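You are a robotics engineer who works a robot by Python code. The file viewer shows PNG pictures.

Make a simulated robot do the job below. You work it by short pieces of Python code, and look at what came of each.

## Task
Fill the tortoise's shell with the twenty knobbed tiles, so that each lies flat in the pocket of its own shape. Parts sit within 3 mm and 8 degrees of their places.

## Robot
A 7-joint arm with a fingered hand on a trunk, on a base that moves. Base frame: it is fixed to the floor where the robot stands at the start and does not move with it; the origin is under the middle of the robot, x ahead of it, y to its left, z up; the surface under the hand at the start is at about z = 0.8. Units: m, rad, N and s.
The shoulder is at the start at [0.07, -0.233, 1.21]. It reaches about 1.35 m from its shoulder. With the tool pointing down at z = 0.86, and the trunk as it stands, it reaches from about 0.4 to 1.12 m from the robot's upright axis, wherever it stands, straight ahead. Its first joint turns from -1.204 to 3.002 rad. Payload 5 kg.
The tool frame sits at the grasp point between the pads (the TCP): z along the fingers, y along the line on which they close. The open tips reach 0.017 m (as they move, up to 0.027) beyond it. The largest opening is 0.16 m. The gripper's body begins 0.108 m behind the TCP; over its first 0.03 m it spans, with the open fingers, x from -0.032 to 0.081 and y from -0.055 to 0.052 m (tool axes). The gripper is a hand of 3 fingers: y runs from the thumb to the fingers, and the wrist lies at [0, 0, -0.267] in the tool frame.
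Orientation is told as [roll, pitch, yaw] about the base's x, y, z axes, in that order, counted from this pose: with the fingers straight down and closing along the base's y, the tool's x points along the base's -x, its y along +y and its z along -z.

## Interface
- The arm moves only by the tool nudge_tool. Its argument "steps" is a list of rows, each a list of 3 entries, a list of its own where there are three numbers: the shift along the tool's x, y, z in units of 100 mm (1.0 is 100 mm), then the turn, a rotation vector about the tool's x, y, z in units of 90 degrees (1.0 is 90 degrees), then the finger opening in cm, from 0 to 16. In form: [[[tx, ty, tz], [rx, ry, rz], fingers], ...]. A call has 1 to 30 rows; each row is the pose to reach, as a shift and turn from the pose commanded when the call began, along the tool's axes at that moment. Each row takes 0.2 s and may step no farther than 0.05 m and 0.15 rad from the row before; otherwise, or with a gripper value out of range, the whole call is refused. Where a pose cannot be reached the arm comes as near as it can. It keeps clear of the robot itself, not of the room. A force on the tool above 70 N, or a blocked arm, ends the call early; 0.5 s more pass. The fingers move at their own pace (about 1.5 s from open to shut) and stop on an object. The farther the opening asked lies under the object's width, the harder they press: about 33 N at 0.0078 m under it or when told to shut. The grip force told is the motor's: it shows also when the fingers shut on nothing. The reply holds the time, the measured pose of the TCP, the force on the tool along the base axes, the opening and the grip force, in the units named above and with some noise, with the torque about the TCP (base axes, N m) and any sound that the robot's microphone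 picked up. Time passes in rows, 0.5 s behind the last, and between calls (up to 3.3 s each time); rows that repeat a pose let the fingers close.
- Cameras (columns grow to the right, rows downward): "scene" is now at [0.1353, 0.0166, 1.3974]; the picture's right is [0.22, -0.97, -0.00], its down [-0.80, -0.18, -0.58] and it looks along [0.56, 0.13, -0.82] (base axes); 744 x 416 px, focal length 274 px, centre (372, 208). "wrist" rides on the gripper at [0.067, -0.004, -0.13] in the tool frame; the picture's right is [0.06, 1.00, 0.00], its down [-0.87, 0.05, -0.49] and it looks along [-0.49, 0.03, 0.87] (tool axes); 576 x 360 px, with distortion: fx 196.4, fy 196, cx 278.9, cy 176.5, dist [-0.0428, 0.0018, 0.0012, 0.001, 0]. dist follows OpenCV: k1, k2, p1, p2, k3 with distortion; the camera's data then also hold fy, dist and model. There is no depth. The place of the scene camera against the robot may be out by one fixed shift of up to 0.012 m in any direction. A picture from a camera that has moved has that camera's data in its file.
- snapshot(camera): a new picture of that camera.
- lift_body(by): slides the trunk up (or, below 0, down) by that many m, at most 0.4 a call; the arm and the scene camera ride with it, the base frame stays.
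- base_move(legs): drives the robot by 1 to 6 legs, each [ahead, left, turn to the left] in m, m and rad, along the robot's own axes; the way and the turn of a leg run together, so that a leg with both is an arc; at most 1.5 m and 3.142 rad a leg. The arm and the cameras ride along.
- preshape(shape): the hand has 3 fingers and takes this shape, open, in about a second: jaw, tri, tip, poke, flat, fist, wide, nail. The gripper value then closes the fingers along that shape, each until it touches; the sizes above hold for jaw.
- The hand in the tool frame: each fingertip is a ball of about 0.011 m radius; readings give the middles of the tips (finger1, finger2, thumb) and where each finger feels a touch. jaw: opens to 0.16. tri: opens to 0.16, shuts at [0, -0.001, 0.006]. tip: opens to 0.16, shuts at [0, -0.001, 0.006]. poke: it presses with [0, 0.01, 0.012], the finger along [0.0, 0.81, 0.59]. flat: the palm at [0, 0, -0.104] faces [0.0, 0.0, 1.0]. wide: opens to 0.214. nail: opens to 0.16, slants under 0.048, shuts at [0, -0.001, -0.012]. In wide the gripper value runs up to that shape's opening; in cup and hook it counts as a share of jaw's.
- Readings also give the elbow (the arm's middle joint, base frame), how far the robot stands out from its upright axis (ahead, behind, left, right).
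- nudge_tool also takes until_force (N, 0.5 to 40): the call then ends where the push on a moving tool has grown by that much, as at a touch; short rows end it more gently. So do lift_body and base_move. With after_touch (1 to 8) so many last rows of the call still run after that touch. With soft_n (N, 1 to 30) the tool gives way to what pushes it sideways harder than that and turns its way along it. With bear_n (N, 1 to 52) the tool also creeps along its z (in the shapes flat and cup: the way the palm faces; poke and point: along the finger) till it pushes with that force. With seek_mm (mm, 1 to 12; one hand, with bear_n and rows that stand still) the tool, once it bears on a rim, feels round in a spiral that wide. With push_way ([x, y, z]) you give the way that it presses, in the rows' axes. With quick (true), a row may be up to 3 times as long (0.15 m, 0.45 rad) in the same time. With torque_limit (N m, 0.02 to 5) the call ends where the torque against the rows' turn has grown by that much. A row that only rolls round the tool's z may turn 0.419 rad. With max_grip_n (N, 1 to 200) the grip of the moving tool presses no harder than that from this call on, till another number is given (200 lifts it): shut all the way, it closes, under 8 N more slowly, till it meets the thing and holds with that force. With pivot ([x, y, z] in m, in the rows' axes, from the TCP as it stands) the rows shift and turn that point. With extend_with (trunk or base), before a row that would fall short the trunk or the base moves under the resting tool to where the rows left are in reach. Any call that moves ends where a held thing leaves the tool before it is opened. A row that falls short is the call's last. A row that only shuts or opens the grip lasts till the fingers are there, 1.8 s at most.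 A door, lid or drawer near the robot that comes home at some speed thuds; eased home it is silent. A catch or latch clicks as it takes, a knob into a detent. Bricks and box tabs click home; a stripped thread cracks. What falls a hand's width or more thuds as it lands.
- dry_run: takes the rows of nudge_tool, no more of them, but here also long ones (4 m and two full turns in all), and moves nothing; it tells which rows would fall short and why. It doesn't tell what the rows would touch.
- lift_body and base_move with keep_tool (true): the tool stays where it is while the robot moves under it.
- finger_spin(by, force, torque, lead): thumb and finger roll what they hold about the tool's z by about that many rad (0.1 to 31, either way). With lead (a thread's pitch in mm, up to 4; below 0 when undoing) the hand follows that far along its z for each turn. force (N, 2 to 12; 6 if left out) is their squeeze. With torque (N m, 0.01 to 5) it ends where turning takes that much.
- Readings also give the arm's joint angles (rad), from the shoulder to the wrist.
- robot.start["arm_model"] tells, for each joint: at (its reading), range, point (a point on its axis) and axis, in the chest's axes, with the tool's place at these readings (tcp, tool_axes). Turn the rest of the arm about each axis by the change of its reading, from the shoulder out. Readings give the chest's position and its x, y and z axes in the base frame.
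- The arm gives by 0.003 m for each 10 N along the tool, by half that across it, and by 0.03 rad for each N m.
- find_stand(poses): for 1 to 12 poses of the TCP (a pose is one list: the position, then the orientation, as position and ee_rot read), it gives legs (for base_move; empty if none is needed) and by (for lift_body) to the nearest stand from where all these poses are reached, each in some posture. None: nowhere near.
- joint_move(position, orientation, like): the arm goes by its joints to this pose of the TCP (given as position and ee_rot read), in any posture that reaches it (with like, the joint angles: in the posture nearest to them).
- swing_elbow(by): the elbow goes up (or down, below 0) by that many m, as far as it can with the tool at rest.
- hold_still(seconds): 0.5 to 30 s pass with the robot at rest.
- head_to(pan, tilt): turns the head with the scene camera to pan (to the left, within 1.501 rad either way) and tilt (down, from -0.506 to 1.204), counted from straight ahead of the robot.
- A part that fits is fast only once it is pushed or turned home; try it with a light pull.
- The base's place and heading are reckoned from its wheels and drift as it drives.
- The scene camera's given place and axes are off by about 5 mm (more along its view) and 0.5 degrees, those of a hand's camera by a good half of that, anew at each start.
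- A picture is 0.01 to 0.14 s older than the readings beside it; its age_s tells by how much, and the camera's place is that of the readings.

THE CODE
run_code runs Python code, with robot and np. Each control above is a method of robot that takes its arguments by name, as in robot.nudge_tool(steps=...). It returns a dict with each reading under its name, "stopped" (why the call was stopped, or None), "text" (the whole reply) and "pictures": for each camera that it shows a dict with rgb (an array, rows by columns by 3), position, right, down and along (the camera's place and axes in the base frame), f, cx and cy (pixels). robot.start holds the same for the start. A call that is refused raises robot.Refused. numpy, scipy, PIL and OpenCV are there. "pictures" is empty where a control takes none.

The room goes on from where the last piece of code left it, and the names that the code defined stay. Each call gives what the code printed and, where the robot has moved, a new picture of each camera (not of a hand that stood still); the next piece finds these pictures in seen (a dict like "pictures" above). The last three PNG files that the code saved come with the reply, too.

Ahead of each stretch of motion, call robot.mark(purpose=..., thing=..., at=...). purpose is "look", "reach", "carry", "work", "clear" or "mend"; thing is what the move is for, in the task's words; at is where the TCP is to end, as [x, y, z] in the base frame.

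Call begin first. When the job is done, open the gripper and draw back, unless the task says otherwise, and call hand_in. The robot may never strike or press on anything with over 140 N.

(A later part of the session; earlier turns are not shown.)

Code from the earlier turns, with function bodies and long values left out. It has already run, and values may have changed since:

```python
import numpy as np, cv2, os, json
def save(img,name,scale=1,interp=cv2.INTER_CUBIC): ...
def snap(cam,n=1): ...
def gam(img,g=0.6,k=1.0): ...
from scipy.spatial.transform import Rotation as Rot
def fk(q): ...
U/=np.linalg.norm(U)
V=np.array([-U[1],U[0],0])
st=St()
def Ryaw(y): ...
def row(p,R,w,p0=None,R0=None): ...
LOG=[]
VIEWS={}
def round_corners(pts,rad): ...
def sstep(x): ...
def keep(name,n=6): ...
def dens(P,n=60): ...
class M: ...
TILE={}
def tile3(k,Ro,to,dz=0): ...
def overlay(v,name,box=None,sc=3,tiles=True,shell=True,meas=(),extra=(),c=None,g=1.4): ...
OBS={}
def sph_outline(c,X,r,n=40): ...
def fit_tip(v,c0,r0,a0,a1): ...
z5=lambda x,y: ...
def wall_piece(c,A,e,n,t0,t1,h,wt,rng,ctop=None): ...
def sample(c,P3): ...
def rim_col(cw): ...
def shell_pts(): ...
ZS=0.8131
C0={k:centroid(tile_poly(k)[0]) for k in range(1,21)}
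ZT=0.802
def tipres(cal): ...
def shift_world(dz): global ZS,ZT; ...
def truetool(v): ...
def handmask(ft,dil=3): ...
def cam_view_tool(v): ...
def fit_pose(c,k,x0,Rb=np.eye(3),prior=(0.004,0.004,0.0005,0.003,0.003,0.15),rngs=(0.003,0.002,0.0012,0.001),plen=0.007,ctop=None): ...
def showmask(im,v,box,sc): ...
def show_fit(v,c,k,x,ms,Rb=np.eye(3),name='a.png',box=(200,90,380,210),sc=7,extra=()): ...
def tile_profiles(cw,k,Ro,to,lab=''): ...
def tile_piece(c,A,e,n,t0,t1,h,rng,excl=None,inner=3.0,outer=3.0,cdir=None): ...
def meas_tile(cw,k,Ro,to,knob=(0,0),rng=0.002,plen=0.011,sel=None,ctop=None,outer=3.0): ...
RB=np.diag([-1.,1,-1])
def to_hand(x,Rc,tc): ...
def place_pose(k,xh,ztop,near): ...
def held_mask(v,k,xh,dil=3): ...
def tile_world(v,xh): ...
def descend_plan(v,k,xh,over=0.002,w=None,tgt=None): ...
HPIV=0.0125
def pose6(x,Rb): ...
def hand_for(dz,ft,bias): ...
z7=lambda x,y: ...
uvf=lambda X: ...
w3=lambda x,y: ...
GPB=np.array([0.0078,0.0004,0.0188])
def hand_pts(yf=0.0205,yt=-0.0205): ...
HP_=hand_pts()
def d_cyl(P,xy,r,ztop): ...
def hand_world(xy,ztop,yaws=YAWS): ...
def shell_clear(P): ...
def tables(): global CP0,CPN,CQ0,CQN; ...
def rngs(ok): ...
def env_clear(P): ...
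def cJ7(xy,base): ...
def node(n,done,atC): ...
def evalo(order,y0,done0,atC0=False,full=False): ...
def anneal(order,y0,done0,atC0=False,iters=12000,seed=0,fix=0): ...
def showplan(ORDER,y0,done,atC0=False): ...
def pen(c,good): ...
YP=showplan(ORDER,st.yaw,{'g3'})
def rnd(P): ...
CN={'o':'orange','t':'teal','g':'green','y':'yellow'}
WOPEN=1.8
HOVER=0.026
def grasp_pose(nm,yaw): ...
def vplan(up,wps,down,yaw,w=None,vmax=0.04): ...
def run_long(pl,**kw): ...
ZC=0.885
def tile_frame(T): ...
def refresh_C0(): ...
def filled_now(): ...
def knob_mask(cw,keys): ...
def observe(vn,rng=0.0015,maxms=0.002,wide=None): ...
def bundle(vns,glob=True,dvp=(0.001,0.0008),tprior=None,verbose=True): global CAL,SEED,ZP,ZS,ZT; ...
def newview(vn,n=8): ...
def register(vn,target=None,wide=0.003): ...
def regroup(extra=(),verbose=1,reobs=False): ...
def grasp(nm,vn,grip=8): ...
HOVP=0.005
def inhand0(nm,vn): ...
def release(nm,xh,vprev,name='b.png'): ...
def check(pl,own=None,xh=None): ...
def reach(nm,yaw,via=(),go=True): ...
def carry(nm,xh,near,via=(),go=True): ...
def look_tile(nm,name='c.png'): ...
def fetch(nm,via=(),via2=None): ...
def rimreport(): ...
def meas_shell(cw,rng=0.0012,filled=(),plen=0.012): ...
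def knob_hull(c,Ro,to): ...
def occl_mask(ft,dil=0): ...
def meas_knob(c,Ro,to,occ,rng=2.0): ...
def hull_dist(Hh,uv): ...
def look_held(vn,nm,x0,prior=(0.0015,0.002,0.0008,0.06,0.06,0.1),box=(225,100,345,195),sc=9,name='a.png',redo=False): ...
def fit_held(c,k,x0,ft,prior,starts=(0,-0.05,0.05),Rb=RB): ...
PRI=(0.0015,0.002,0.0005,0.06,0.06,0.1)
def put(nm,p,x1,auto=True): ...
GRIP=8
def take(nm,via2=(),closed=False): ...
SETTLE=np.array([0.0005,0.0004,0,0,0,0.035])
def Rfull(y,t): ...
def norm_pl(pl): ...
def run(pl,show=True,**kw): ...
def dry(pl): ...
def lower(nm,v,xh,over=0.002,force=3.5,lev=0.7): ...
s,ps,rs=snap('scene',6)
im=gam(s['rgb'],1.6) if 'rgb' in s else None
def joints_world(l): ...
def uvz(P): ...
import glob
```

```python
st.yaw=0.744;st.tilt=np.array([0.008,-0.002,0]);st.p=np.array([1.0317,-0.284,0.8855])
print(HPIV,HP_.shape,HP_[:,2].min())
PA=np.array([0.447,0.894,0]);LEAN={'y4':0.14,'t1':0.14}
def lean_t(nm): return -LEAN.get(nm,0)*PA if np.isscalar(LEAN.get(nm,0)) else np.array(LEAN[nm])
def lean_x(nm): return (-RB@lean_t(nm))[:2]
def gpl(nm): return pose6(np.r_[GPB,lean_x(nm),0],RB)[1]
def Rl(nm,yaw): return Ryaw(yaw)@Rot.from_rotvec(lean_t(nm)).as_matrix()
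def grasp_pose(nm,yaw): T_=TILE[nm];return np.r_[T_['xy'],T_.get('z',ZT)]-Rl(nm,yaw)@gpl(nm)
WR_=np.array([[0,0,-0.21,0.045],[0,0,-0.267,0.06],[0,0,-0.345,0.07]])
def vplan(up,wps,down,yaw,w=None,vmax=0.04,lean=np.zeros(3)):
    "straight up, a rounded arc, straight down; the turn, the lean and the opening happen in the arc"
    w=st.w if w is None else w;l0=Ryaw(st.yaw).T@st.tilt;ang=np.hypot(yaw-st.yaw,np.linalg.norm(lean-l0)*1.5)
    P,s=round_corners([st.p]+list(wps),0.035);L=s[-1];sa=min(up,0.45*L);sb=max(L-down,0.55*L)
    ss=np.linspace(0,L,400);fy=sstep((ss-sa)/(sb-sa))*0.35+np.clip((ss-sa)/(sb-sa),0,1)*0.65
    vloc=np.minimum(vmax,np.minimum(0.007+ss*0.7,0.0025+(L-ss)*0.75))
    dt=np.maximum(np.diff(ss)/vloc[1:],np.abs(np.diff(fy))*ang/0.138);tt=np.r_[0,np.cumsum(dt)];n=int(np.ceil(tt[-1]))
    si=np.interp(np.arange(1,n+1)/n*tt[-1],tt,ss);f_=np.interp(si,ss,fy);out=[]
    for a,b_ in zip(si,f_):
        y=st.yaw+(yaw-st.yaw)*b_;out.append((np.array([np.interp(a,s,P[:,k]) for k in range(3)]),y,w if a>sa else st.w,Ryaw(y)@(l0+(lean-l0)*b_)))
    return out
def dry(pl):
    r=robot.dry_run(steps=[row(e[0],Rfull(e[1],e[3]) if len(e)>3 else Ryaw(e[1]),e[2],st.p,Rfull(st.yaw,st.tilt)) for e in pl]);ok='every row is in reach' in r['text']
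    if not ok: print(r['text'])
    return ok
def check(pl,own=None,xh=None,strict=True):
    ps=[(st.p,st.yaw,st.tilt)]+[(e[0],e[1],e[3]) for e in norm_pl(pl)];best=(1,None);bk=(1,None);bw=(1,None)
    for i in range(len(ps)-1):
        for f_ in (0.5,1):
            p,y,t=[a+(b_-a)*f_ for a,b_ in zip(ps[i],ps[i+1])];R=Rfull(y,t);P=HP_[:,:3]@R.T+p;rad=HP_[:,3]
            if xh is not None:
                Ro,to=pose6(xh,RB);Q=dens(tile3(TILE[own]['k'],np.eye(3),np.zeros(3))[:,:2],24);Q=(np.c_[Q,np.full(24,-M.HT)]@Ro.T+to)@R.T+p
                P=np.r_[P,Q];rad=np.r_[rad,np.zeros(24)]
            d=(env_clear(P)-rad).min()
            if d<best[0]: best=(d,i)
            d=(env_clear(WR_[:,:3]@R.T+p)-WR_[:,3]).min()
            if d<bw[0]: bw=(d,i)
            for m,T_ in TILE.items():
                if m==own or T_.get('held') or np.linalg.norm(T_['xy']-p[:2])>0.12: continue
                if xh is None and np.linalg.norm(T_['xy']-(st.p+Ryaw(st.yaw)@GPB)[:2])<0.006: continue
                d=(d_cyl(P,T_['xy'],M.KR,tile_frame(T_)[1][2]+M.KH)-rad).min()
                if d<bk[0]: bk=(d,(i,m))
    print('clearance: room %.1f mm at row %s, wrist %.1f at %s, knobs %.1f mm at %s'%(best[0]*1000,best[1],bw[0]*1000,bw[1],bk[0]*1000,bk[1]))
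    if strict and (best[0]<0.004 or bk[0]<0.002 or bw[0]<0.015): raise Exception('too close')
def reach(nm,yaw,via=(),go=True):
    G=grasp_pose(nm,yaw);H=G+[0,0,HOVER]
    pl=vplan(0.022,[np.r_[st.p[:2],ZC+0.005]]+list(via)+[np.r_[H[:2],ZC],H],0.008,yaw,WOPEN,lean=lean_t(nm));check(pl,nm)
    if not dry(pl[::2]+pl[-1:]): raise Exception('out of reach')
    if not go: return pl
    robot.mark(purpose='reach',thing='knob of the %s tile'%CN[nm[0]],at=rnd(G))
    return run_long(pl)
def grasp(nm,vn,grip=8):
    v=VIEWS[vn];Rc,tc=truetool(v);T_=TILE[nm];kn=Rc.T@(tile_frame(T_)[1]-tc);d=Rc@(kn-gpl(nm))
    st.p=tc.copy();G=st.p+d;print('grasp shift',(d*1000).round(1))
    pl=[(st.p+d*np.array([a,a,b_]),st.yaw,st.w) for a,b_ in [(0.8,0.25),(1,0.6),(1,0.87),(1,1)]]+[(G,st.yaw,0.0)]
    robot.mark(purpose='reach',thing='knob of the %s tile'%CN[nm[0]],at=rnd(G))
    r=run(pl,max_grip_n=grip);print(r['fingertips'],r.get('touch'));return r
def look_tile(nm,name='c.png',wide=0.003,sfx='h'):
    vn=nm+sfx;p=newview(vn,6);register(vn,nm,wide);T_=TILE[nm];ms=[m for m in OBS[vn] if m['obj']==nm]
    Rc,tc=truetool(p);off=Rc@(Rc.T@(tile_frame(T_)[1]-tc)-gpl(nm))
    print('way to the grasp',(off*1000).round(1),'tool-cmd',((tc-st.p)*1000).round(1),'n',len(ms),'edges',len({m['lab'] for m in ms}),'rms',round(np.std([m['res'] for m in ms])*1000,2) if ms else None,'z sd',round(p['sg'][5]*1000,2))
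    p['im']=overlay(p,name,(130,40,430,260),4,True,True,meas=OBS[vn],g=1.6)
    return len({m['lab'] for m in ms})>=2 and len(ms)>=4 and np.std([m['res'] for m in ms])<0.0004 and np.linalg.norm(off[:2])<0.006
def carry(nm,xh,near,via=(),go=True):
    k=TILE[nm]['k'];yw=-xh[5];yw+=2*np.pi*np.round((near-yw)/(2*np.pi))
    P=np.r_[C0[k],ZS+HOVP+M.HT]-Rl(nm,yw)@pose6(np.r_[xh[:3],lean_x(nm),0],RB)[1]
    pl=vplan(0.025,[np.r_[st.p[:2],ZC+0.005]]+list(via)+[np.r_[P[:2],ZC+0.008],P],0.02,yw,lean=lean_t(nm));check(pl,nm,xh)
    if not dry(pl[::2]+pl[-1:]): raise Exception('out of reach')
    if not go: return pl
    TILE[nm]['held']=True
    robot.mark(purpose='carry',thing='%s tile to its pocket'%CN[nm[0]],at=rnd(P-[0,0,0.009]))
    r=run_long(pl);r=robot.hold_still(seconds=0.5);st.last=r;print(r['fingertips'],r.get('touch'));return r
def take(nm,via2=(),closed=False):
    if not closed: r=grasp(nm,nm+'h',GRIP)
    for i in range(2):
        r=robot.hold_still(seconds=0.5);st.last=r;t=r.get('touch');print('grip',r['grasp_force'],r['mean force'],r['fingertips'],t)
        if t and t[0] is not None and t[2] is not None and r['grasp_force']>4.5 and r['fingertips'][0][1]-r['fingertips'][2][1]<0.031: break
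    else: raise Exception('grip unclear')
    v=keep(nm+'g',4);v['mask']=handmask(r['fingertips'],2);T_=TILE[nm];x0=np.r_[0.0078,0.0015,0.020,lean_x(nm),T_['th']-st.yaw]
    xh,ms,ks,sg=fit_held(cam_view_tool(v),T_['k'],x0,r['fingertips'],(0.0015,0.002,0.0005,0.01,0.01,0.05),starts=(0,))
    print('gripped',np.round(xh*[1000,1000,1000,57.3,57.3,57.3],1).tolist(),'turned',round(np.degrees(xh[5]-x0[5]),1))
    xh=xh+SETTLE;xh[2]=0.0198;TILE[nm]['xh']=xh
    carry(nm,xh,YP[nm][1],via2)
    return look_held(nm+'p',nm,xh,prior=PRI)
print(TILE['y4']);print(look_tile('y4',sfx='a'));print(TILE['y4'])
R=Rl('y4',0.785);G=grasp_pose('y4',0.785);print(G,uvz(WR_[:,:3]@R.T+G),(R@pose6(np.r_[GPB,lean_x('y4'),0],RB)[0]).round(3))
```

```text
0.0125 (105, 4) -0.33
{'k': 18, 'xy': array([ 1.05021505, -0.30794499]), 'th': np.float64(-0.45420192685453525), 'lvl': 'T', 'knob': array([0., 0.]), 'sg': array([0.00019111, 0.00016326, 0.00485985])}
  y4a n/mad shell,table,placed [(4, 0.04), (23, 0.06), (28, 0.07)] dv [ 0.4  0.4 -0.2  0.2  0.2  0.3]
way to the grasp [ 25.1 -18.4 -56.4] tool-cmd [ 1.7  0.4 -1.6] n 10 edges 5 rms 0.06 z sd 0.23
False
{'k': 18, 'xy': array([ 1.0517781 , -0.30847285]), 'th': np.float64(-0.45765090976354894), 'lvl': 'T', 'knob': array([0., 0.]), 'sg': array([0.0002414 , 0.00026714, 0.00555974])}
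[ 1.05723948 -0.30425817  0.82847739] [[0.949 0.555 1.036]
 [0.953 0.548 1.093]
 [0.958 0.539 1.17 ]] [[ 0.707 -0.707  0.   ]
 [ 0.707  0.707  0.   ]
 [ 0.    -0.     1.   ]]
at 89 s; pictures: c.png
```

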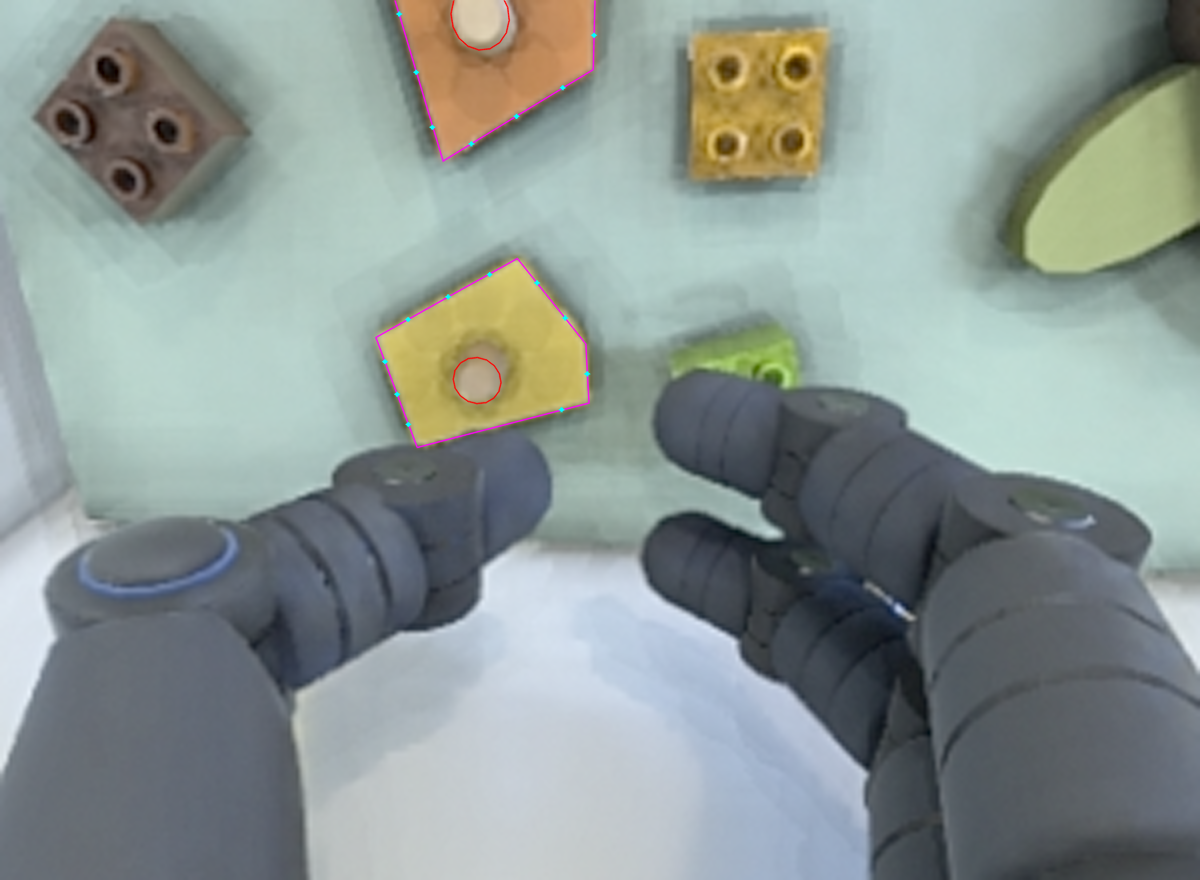

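```python
nm='y4';yaw=YP[nm][0];G=grasp_pose(nm,yaw);H=G+[0,0,HOVER];l0=Ryaw(st.yaw).T@st.tilt
pl=[]
for fl,fp,fz in [(0.4,0.05,0.05),(0.8,0.35,0.2),(1,0.7,0.5),(1,0.95,0.8),(1,1,1)]:
    y=st.yaw+(yaw-st.yaw)*fl;pl.append((st.p+(H-st.p)*[fp,fp,fz],y,WOPEN,Ryaw(y)@(l0+(lean_t(nm)-l0)*fl)))
check(pl,nm,strict=False)
for e in pl:
    R=Rfull(e[1],e[3]);print(((env_clear(WR_[:,:3]@R.T+e[0])-WR_[:,3])*1000).round(1),((env_clear(HP_[:,:3]@R.T+e[0])-HP_[:,3]).min()*1000).round(1))
R=Rl(nm,yaw);print('at grasp',((env_clear(WR_[:,:3]@R.T+G)-WR_[:,3])*1000).round(1),((env_clear(HP_[:,:3]@R.T+G)-HP_[:,3]).min()*1000).round(1))
if dry(pl+[(G,)+pl[-1][1:]]):
    robot.mark(purpose='mend',thing='lean the wrist off the wall, on the way to the yellow tile',at=rnd(H))
    r=run(pl);print(uvz(joints_world(r)[1][3:6]),[k for k in r if 'lean' in k]);print(look_tile(nm))
```

```text
clearance: room 26.6 mm at row 0, wrist 0.9 at 0, knobs 60.5 mm at (4, 'o5')
[26.6 14.6  8.8] 31.0
[34.5 25.2 22.9] 32.5
[37.3 29.3 28.7] 30.6
[36.  27.9 27.4] 29.3
[35.7 27.6 27.1] 29.0
at grasp [35.7 27.6 27.1] 14.4
ok | t 90.7 [1.057, -0.3047, 0.8524] [0.068, -0.119, 0.78] F [-0.6, -0.9, -0.3] w 0.019 grip 0.0 q [1.77, 0.342, -2.234, 0.794, -1.14, 0.637, -0.243] 
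[[0.7   0.183 1.294]
 [0.9   0.548 1.202]
 [0.95  0.546 1.122]] ['the forearm leant on something, up to 14 N']
  y4h n/mad shell,table,placed [(6, 0.21), (17, 0.09), (20, 0.06)] dv [ 0.2 -1.1 -1.1  0.6 -0.2  0.5]
way to the grasp [ -1.3   0.5 -23.5] tool-cmd [-0.3  0.7 -2.5] n 9 edges 4 rms 0.08 z sd 0.26
True
at 91 s; pictures: scene, wrist, c.png
```

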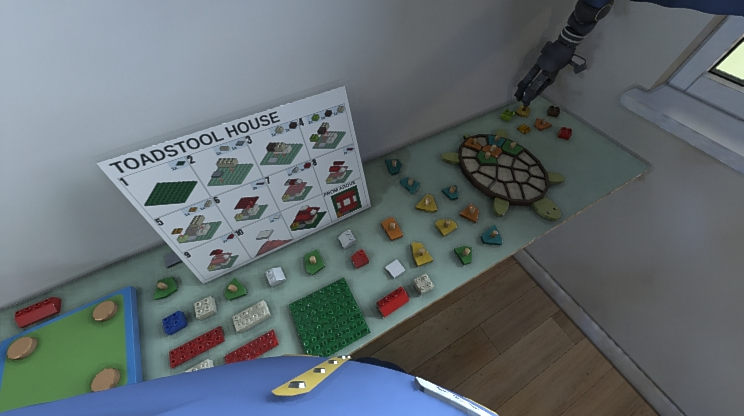

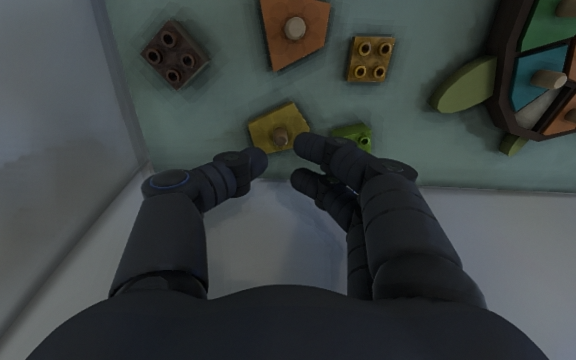

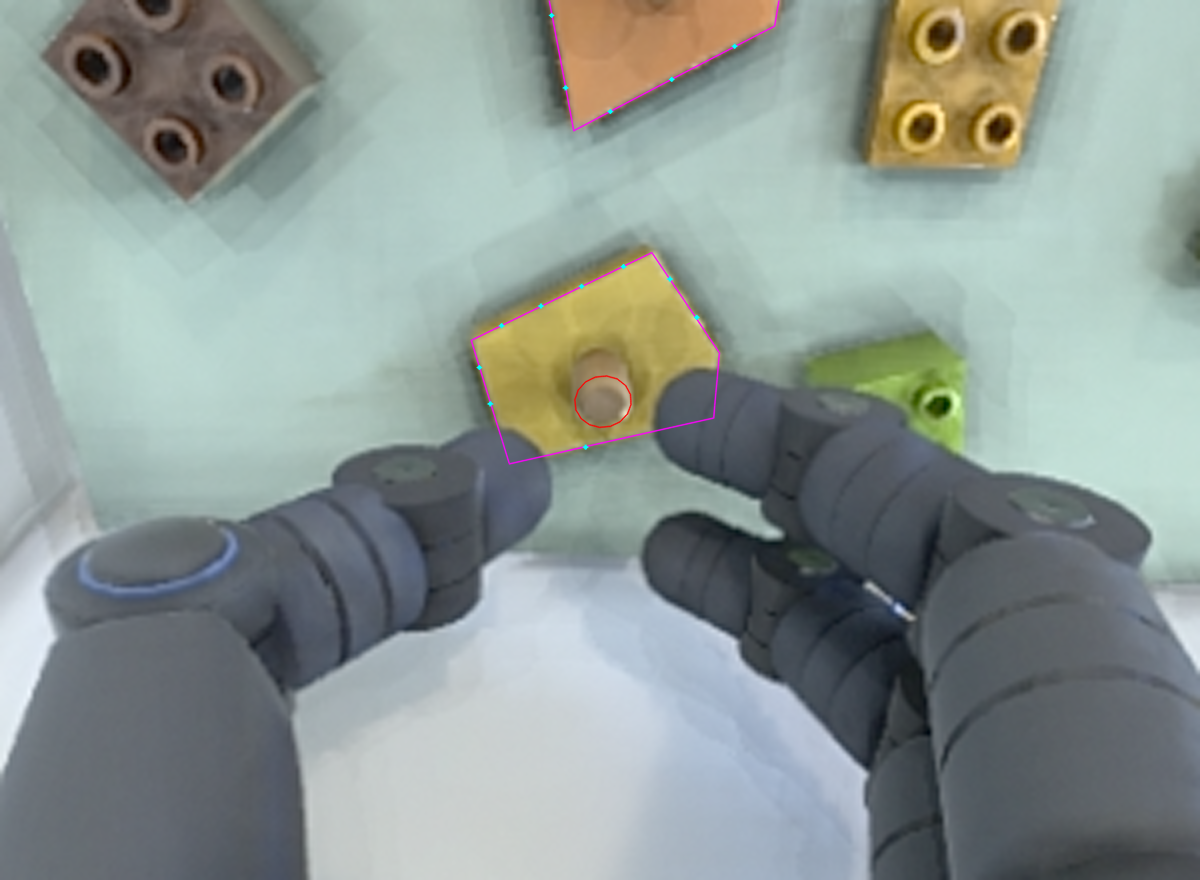

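```python
r=robot.hold_still(seconds=0.5);st.last=r;print(r['text']);print(look_tile('y4'))
```

```text
clock: 91.2
position: [1.0571, -0.3043, 0.8525]
ee_rot: [0.068, -0.119, 0.782]
wrist_force: [-0.6, 0.4, 0.2]
mean force: [0.06, -0.11, -0.18]
moment: [0.01, -0.02, -0.01]
width: 0.019
grasp_force: 0.1
shape: tri
fingertips: [[0.0147, 0.0187, 0.0055], [-0.0152, 0.0186, 0.0062], [-0.0003, -0.0209, 0.0041]]
joint angles: [1.77, 0.34, -2.236, 0.792, -1.14, 0.639, -0.243]
elbow: [0.6042, -0.3937, 1.2959]
trunk travel left (down, up): [-0.602, 0.338]
robot x, y, heading: [0.0035, -0.0002, -0.003]
stands out: [1.119, 0.28, 0.28, 0.494]
chest position: [0.0071, -0.0049, 1.2114]
chest axes: [[1.0, 0.0, -0.006], [0.0, 1.0, 0.0035], [0.006, -0.0035, 1.0]]
head pan, tilt: [0.227, 0.953]
stops so far: 1
  y4h n/mad shell,table,placed [(7, 0.19), (17, 0.07), (20, 0.03)] dv [ 0.2 -0.8 -0.7  0.7 -0.3  0.1]
way to the grasp [ -1.    0.3 -23.9] tool-cmd [-0.5  0.9 -2.2] n 9 edges 4 rms 0.06 z sd 0.26
True
at 91 s; pictures: scene, wrist, c.png
```

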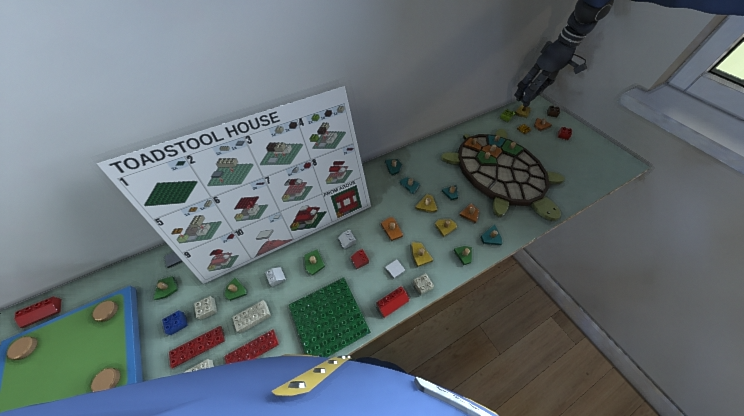

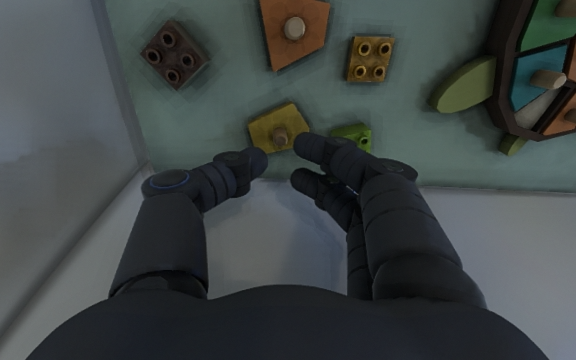

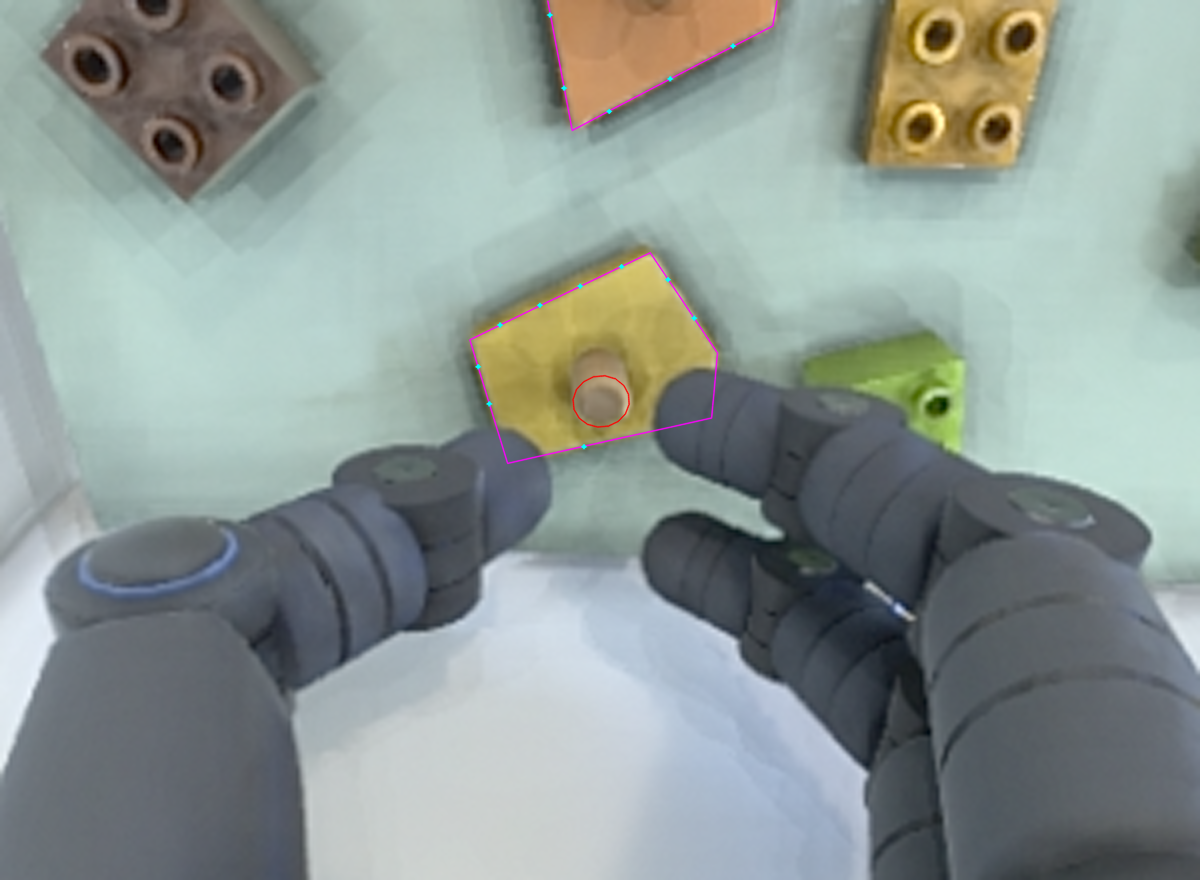

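```python
_run0=run
def run(pl,show=True,**kw):
    r=_run0(pl,show,**kw);odd=[k for k in r if any(w in k for w in ('leant','struck','bump','slid','left the','short','thud','click'))]
    if odd: print('NOTE',odd)
    return r
p,x1=take('y4')
```

```text
grasp shift [ -1.    0.3 -23.9]
ok | t 93.4 [1.0544, -0.3038, 0.83] [0.068, -0.117, 0.78] F [0.5, 0.7, 1.9] w 0.0038 grip 7.5 q [1.744, 0.344, -2.227, 0.791, -1.122, 0.62, -0.237] 
[[0.0148, 0.0138, 0.006], [-0.0146, 0.0089, 0.0064], [0.0003, -0.0151, 0.0054]] [[0.0143, 0.0077, 0.0116], None, [0.0048, -0.0069, 0.007]]
grip 8.1 [0.42, -0.01, 2.24] [[0.0148, 0.0138, 0.006], [-0.015, 0.006, 0.0041], [0.0004, -0.0126, 0.0046]] [[0.0131, 0.0078, 0.0105], None, [0.0049, -0.005, 0.0057]]
gripped [7.7, 1.5, 20.0, -3.8, 7.1, -68.8] turned 2.3
clearance: room 15.9 mm at row 0, wrist 27.3 at 1, knobs 24.9 mm at (7, 'g3')
ok | t 97.7 [0.7315, -0.2277, 0.8546] [0.071, -0.117, 1.163] F [0.6, 0.8, 0.4] w 0.0025 grip 4.2 q [1.925, 0.756, -2.077, 1.901, -1.134, 0.232, -0.038] 
[[0.0148, 0.0138, 0.006], [-0.0145, 0.008, 0.0049], [-0.0001, -0.0138, 0.0048]] [[0.0103, 0.006, 0.0071], None, [0.0043, -0.0044, 0.0063]]
  y4p n/mad shell,table,placed [(58, 0.12), (24, 0.11), (18, 0.09)] dv [-1.9 -1.4  0.2 -0.1  0.5  0.1]
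hand [7.6, 0.9, 20.0, -3.9, 6.4, -68.8] +- [0.2, 0.2, 0.5, 1.1, 1.0, 0.5] edge pts 12 / 12 edges 4 knob pts 18 / 18
underside err mm [ 1.39 -1.34] above floor 11.9 deg -1.98 tilt deg [ 0.2 -0.2] tool-cmd [ 0.4 -1.5  2.2]
at 98 s; pictures: scene, wrist, a.png
```

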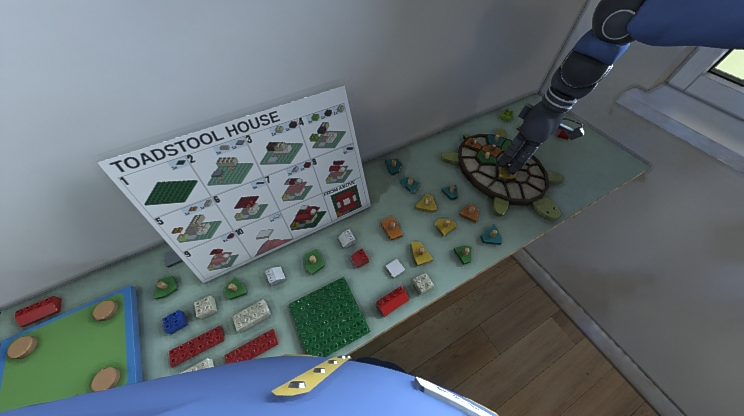

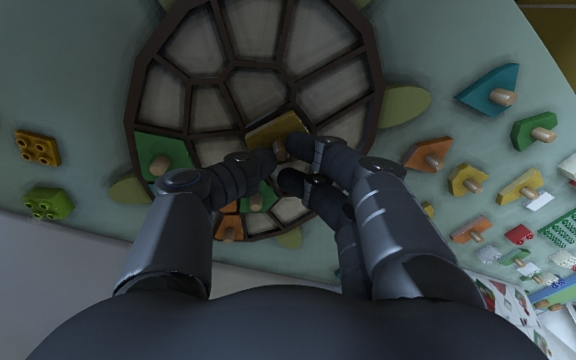

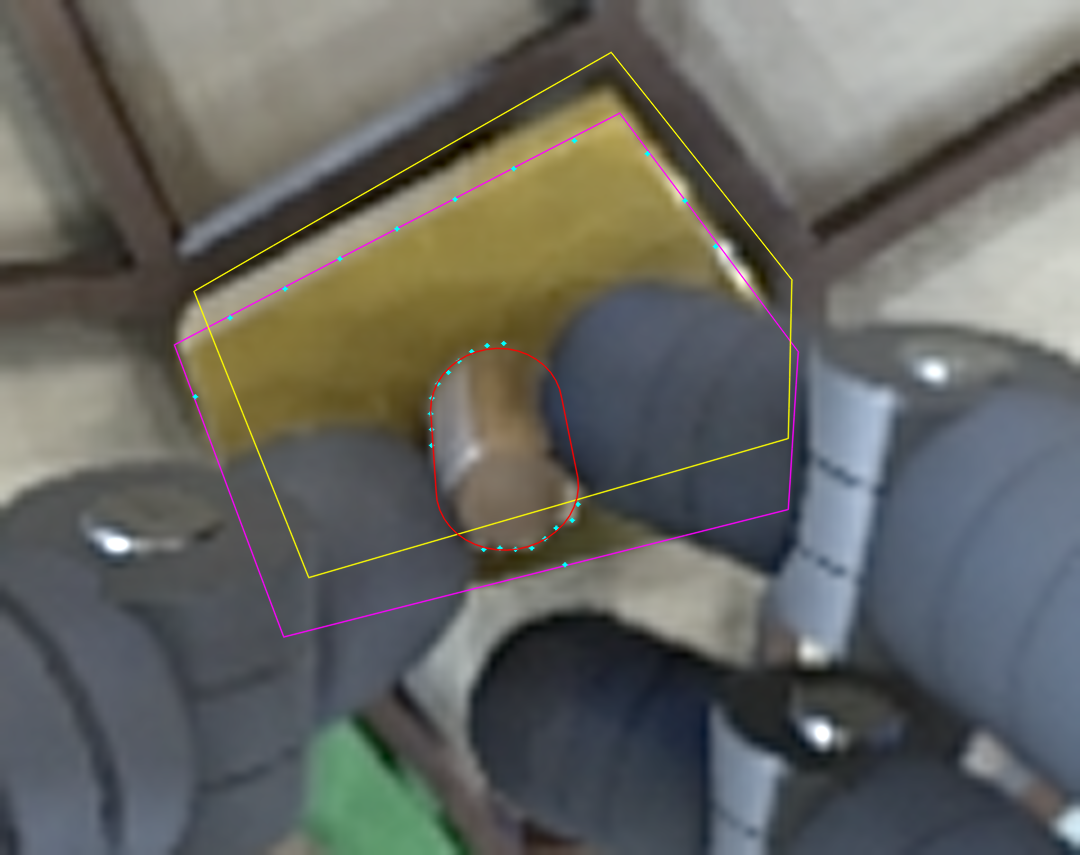

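```python
ok,q,x3=put('y4',p,x1)
```

```text
stopped in row 10: the force on the tool | t 101.0 [0.73, -0.2264, 0.8429] [0.068, -0.121, 1.195] F [0.8, 0.9, 1.8] w 0.002 grip 4.5 q [1.918, 0.752, -2.093, 1.904, -1.11, 0.218, -0.066] 
expected z 0.8429 [[0.011, 0.0059, 0.0084], None, [0.0053, -0.0072, 0.0073]]
  y4d n/mad shell,table,placed [(59, 0.15), (24, 0.11), (22, 0.1)] dv [-2.8 -1.6  0.7 -1.2  0.1  0.7]
hand [7.7, 0.9, 20.0, -3.1, 6.6, -67.5] +- [0.3, 0.2, 0.5, 1.1, 1.2, 0.5] edge pts 12 / 12 edges 4 knob pts 16 / 16
underside err mm [0.02 0.69] above floor 0.5 deg 1.15 tilt deg [ 0.6 -0.5] tool-cmd [0.9 1.7 0.5]
corners above floor mm [0.9 0.8 0.5 0.1 0.3]
ok | t 102.5 [0.7294, -0.2262, 0.8435] [0.068, -0.121, 1.195] F [0.2, 0.2, 1.6] w 0.0208 grip 0.1 q [1.918, 0.754, -2.093, 1.906, -1.11, 0.216, -0.066] 
[[0.0156, 0.0204, 0.007], [-0.0153, 0.0186, 0.0053], [0.0008, -0.0235, 0.0044]] [None, None, [0.0073, -0.027, 0.0179]]
  y4r n/mad shell,table,placed [(61, 0.16), (22, 0.09), (27, 0.11)] dv [-2.  -0.6  0.4 -1.   0.8  1. ]
placed: err mm [ 0.2 -0.2  0. ] tilt,turn deg [1.2 2.2 0.8] n 12
at 102 s; pictures: scene, wrist, a.png, b.png
```

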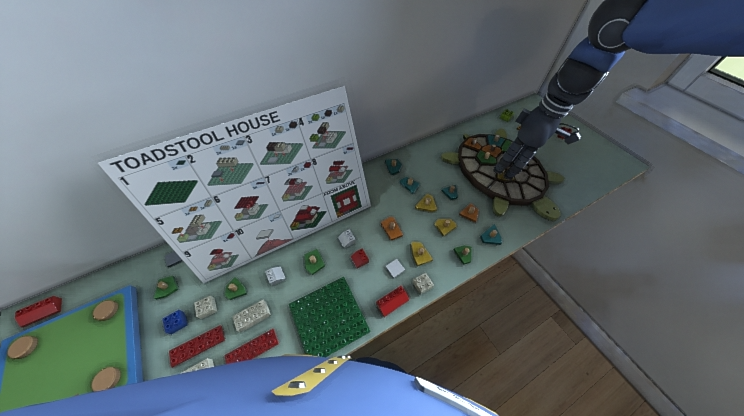

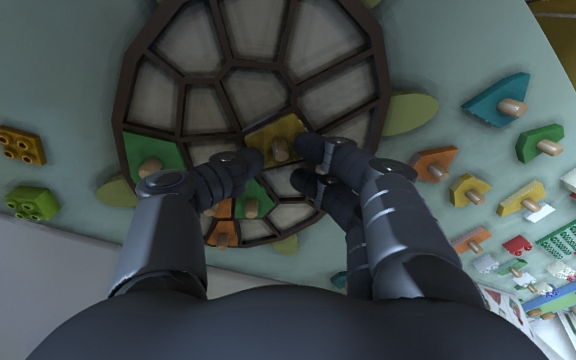

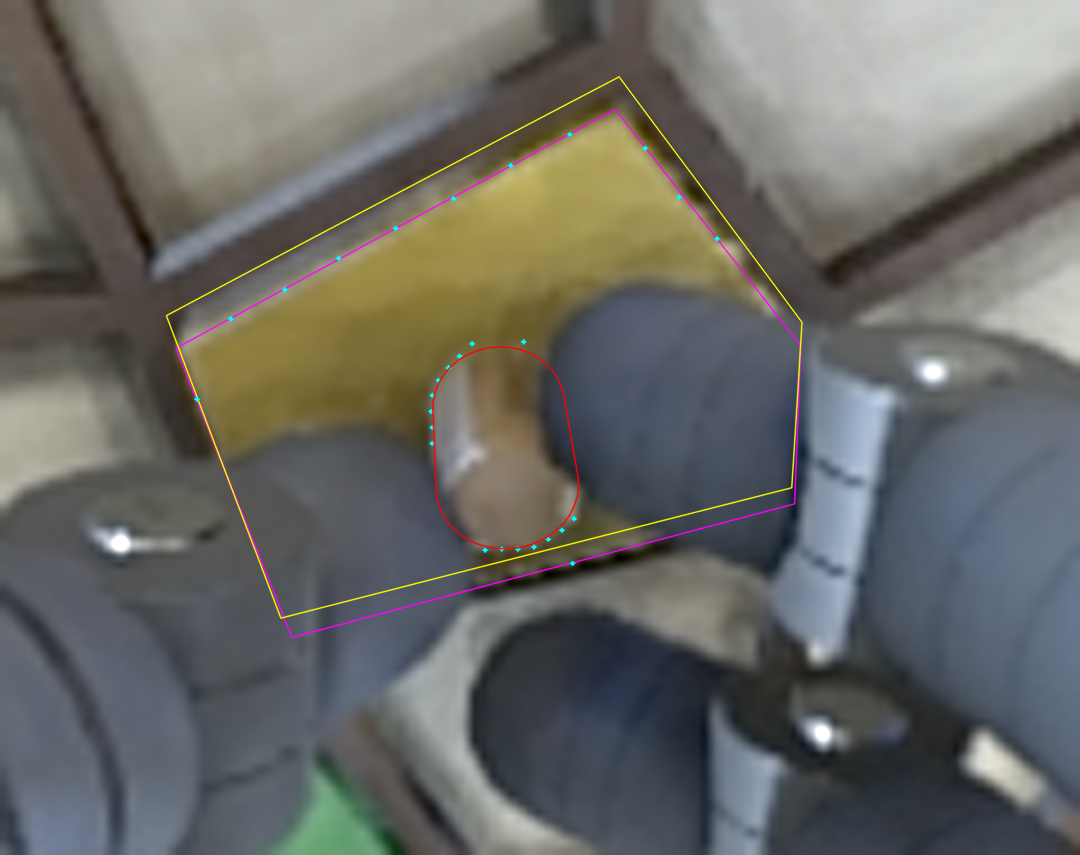

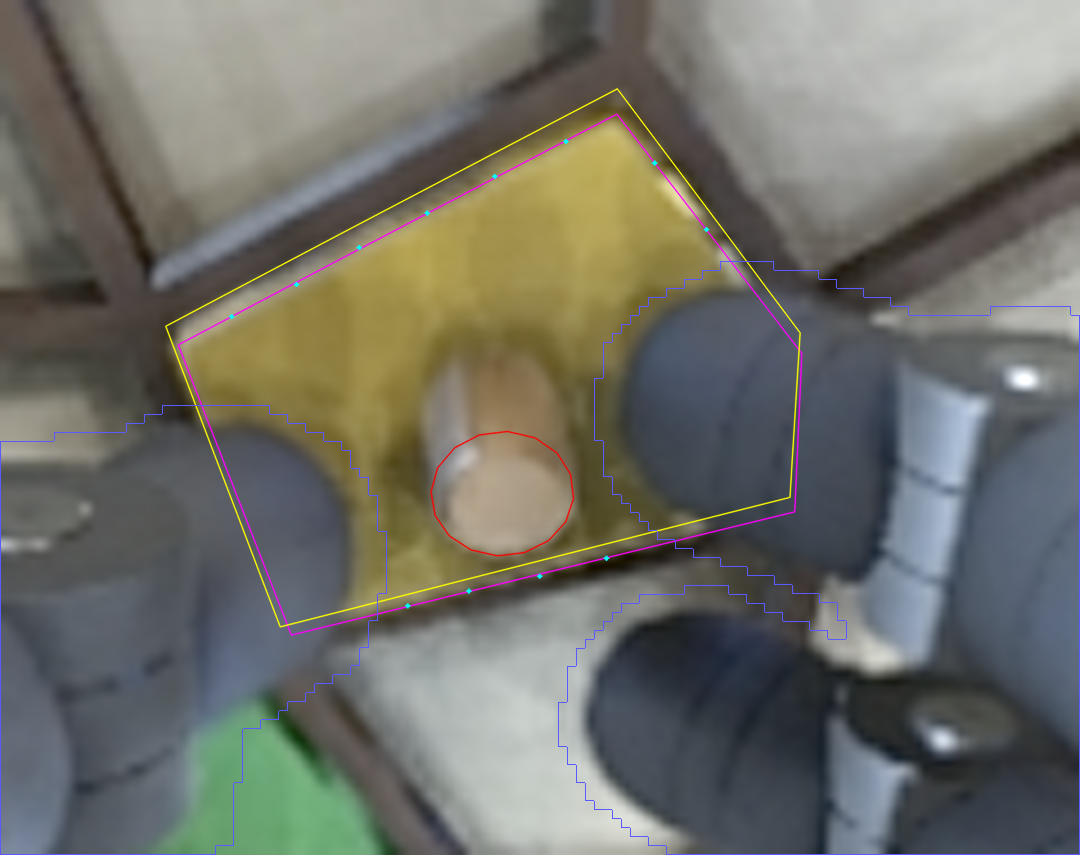

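```python
p,x1=fetch('o5')
```

```text
clearance: room 29.4 mm at row 12, wrist 67.5 at 11, knobs 33.4 mm at (4, 'g3')
ok | t 106.1 [0.9898, -0.3524, 0.8521] [0.008, 0.003, 1.748] F [-0.4, 0.0, 0.7] w 0.0173 grip 0.1 q [1.859, 0.44, -2.286, 1.059, -1.175, 0.504, -1.121] 
  o5h n/mad shell,table,placed [(27, 0.26), (8, 0.1), (2, 0.02)] dv [ 0.4 -0.4 -0.3 -0.9 -0.6  0.1]
way to the grasp [  0.   -0.9 -24.5] tool-cmd [-0.   1.  -1.6] n 8 edges 4 rms 0.09 z sd 0.31
grasp shift [  0.   -0.9 -24.5]
ok | t 108.2 [0.9887, -0.3543, 0.8273] [0.008, 0.003, 1.748] F [0.1, 0.6, 1.5] w 0.0017 grip 7.5 q [1.805, 0.454, -2.22, 1.037, -1.201, 0.447, -1.148] 
[[0.0152, 0.0136, 0.0073], [-0.0147, 0.0081, 0.0065], [0.0004, -0.0117, 0.0051]] [[0.0118, 0.0073, 0.0074], None, [0.003, -0.0073, 0.0086]]
grip 7.5 [0.08, -0.11, 1.68] [[0.0152, 0.0136, 0.0073], [-0.015, 0.0059, 0.0051], [0.0004, -0.0117, 0.0051]] [[0.012, 0.0084, 0.0088], None, [0.004, -0.0053, 0.0069]]
gripped [8.6, 2.2, 20.1, -0.3, 0.5, -36.6] turned 1.3
clearance: room 19.4 mm at row 0, wrist 67.4 at 0, knobs 10.8 mm at (13, 'g1')
ok | t 111.8 [0.7373, -0.1859, 0.853] [0.004, 0.01, 0.604] F [0.3, -0.6, -0.1] w 0.0009 grip 8.5 q [1.894, 0.62, -2.028, 1.876, -1.25, 0.173, 0.62] 
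[[0.0152, 0.0136, 0.0073], [-0.015, 0.0059, 0.0051], [0.0003, -0.011, 0.0053]] [[0.0109, 0.0068, 0.0071], None, [0.005, -0.0038, 0.0058]]
  o5p n/mad shell,table,placed [(63, 0.19), (46, 0.07), (31, 0.05)] dv [-2.5 -3.   1.4  0.4 -0.1 -0.6]
hand [9.0, 2.7, 19.7, -2.8, -0.2, -34.1] +- [0.3, 0.3, 0.5, 1.8, 1.3, 0.4] edge pts 11 / 11 edges 3 knob pts 16 / 16
underside err mm [-0.73 -1.8 ] above floor 11.4 deg 0.61 tilt deg [-1.1  2.3] tool-cmd [-1.  -1.1  1.5]
at 112 s; pictures: scene, wrist, c.png, a.png
```

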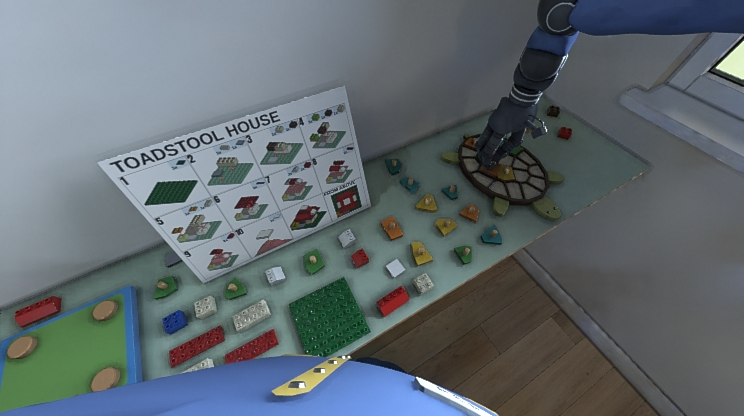

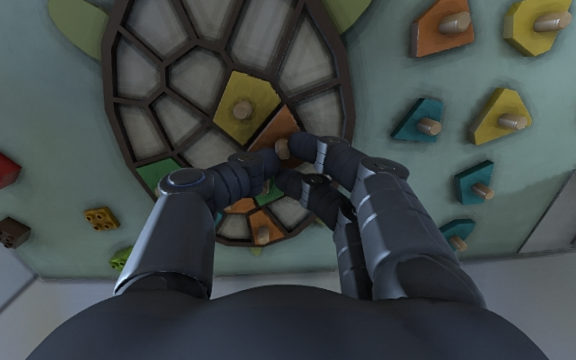

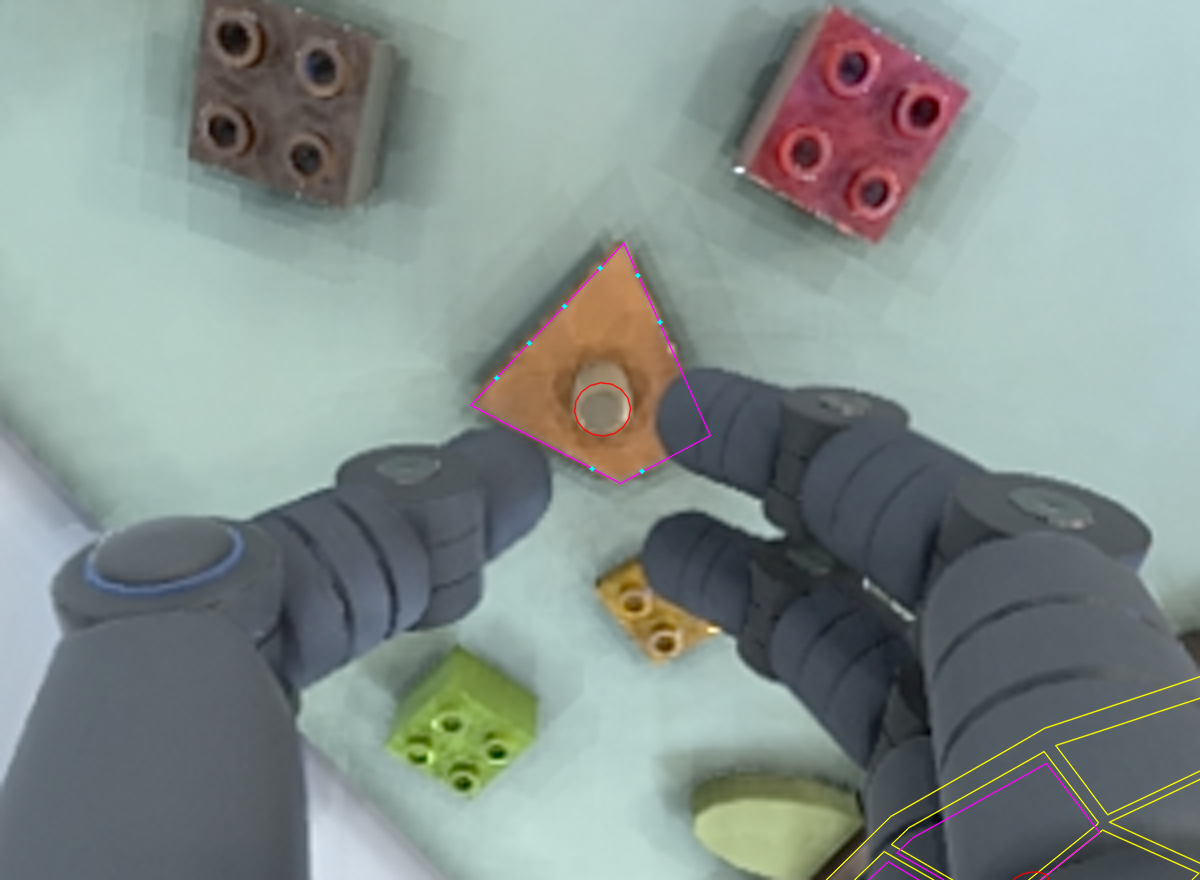

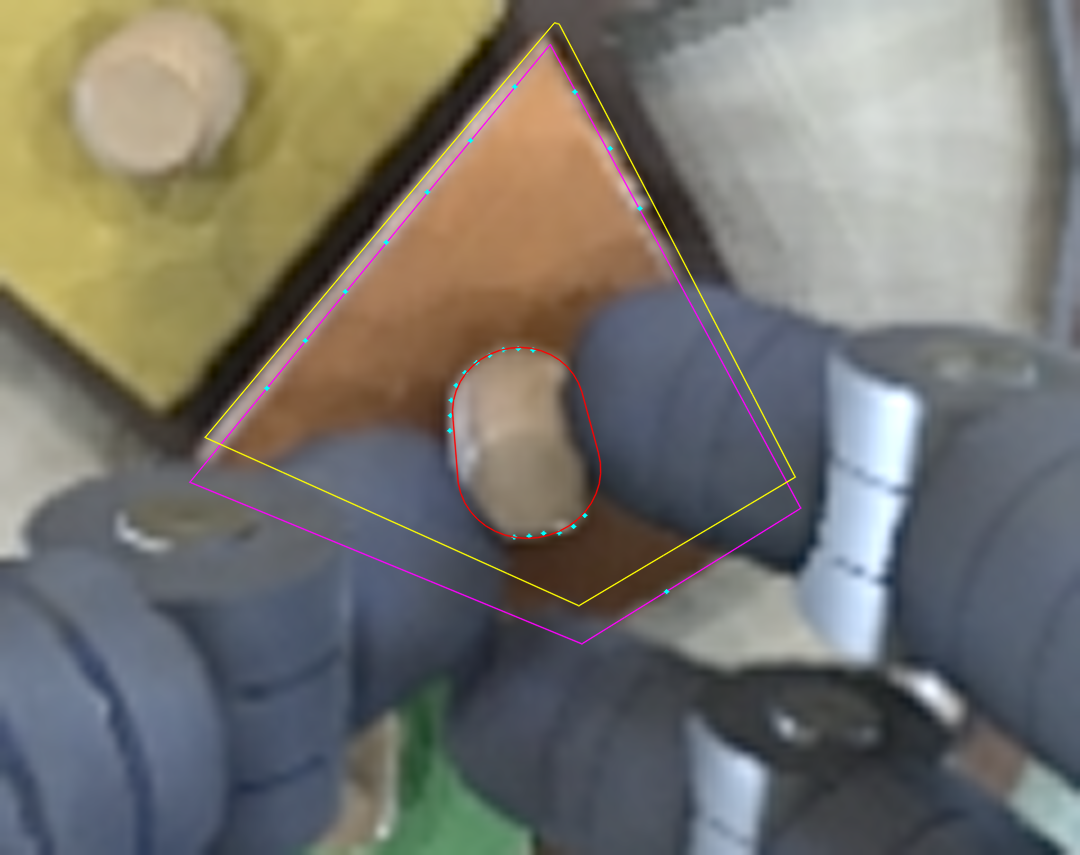

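```python
ok,q,x3=put('o5',p,x1)
```

```text
stopped in row 10: the force on the tool | t 115.0 [0.7395, -0.1851, 0.8417] [0.031, -0.001, 0.595] F [-0.3, -0.5, 1.5] w 0.0 grip 7.7 q [1.871, 0.634, -2.023, 1.866, -1.227, 0.173, 0.611] 
expected z 0.8418 [[0.0121, 0.0075, 0.0071], None, [0.006, -0.0058, 0.0084]]
  o5d n/mad shell,table,placed [(61, 0.17), (43, 0.06), (31, 0.06)] dv [-0.5 -2.9  0.5  0.3 -0.4  0.4]
hand [9.0, 2.4, 19.8, -2.0, -0.7, -34.4] +- [0.3, 0.3, 0.5, 2.0, 1.5, 0.4] edge pts 12 / 12 edges 3 knob pts 16 / 16
underside err mm [ 0.49 -0.03] above floor -0.1 deg -0.14 tilt deg [-0.5 -0.4] tool-cmd [ 0.5 -0.1  0.1]
corners above floor mm [ 0.  -0.4 -0.   0.2]
ok | t 116.3 [0.7393, -0.1852, 0.8419] [0.031, -0.001, 0.595] F [-0.9, 0.9, 2.2] w 0.0212 grip 0.1 q [1.871, 0.634, -2.021, 1.866, -1.227, 0.173, 0.611] 
[[0.0148, 0.0198, 0.0065], [-0.0152, 0.0184, 0.0056], [0.0005, -0.0224, 0.0044]] [None, None, [-0.0002, -0.026, 0.0194]]
  o5r n/mad shell,table,placed [(64, 0.17), (43, 0.08), (35, 0.07)] dv [-0.3 -3.   0.8  0.4 -0.4  0.4]
placed: err mm [ 0.4 -0.3  0. ] tilt,turn deg [-0.9  0.6  0.2] n 11
at 116 s; pictures: scene, wrist, a.png, b.png
```

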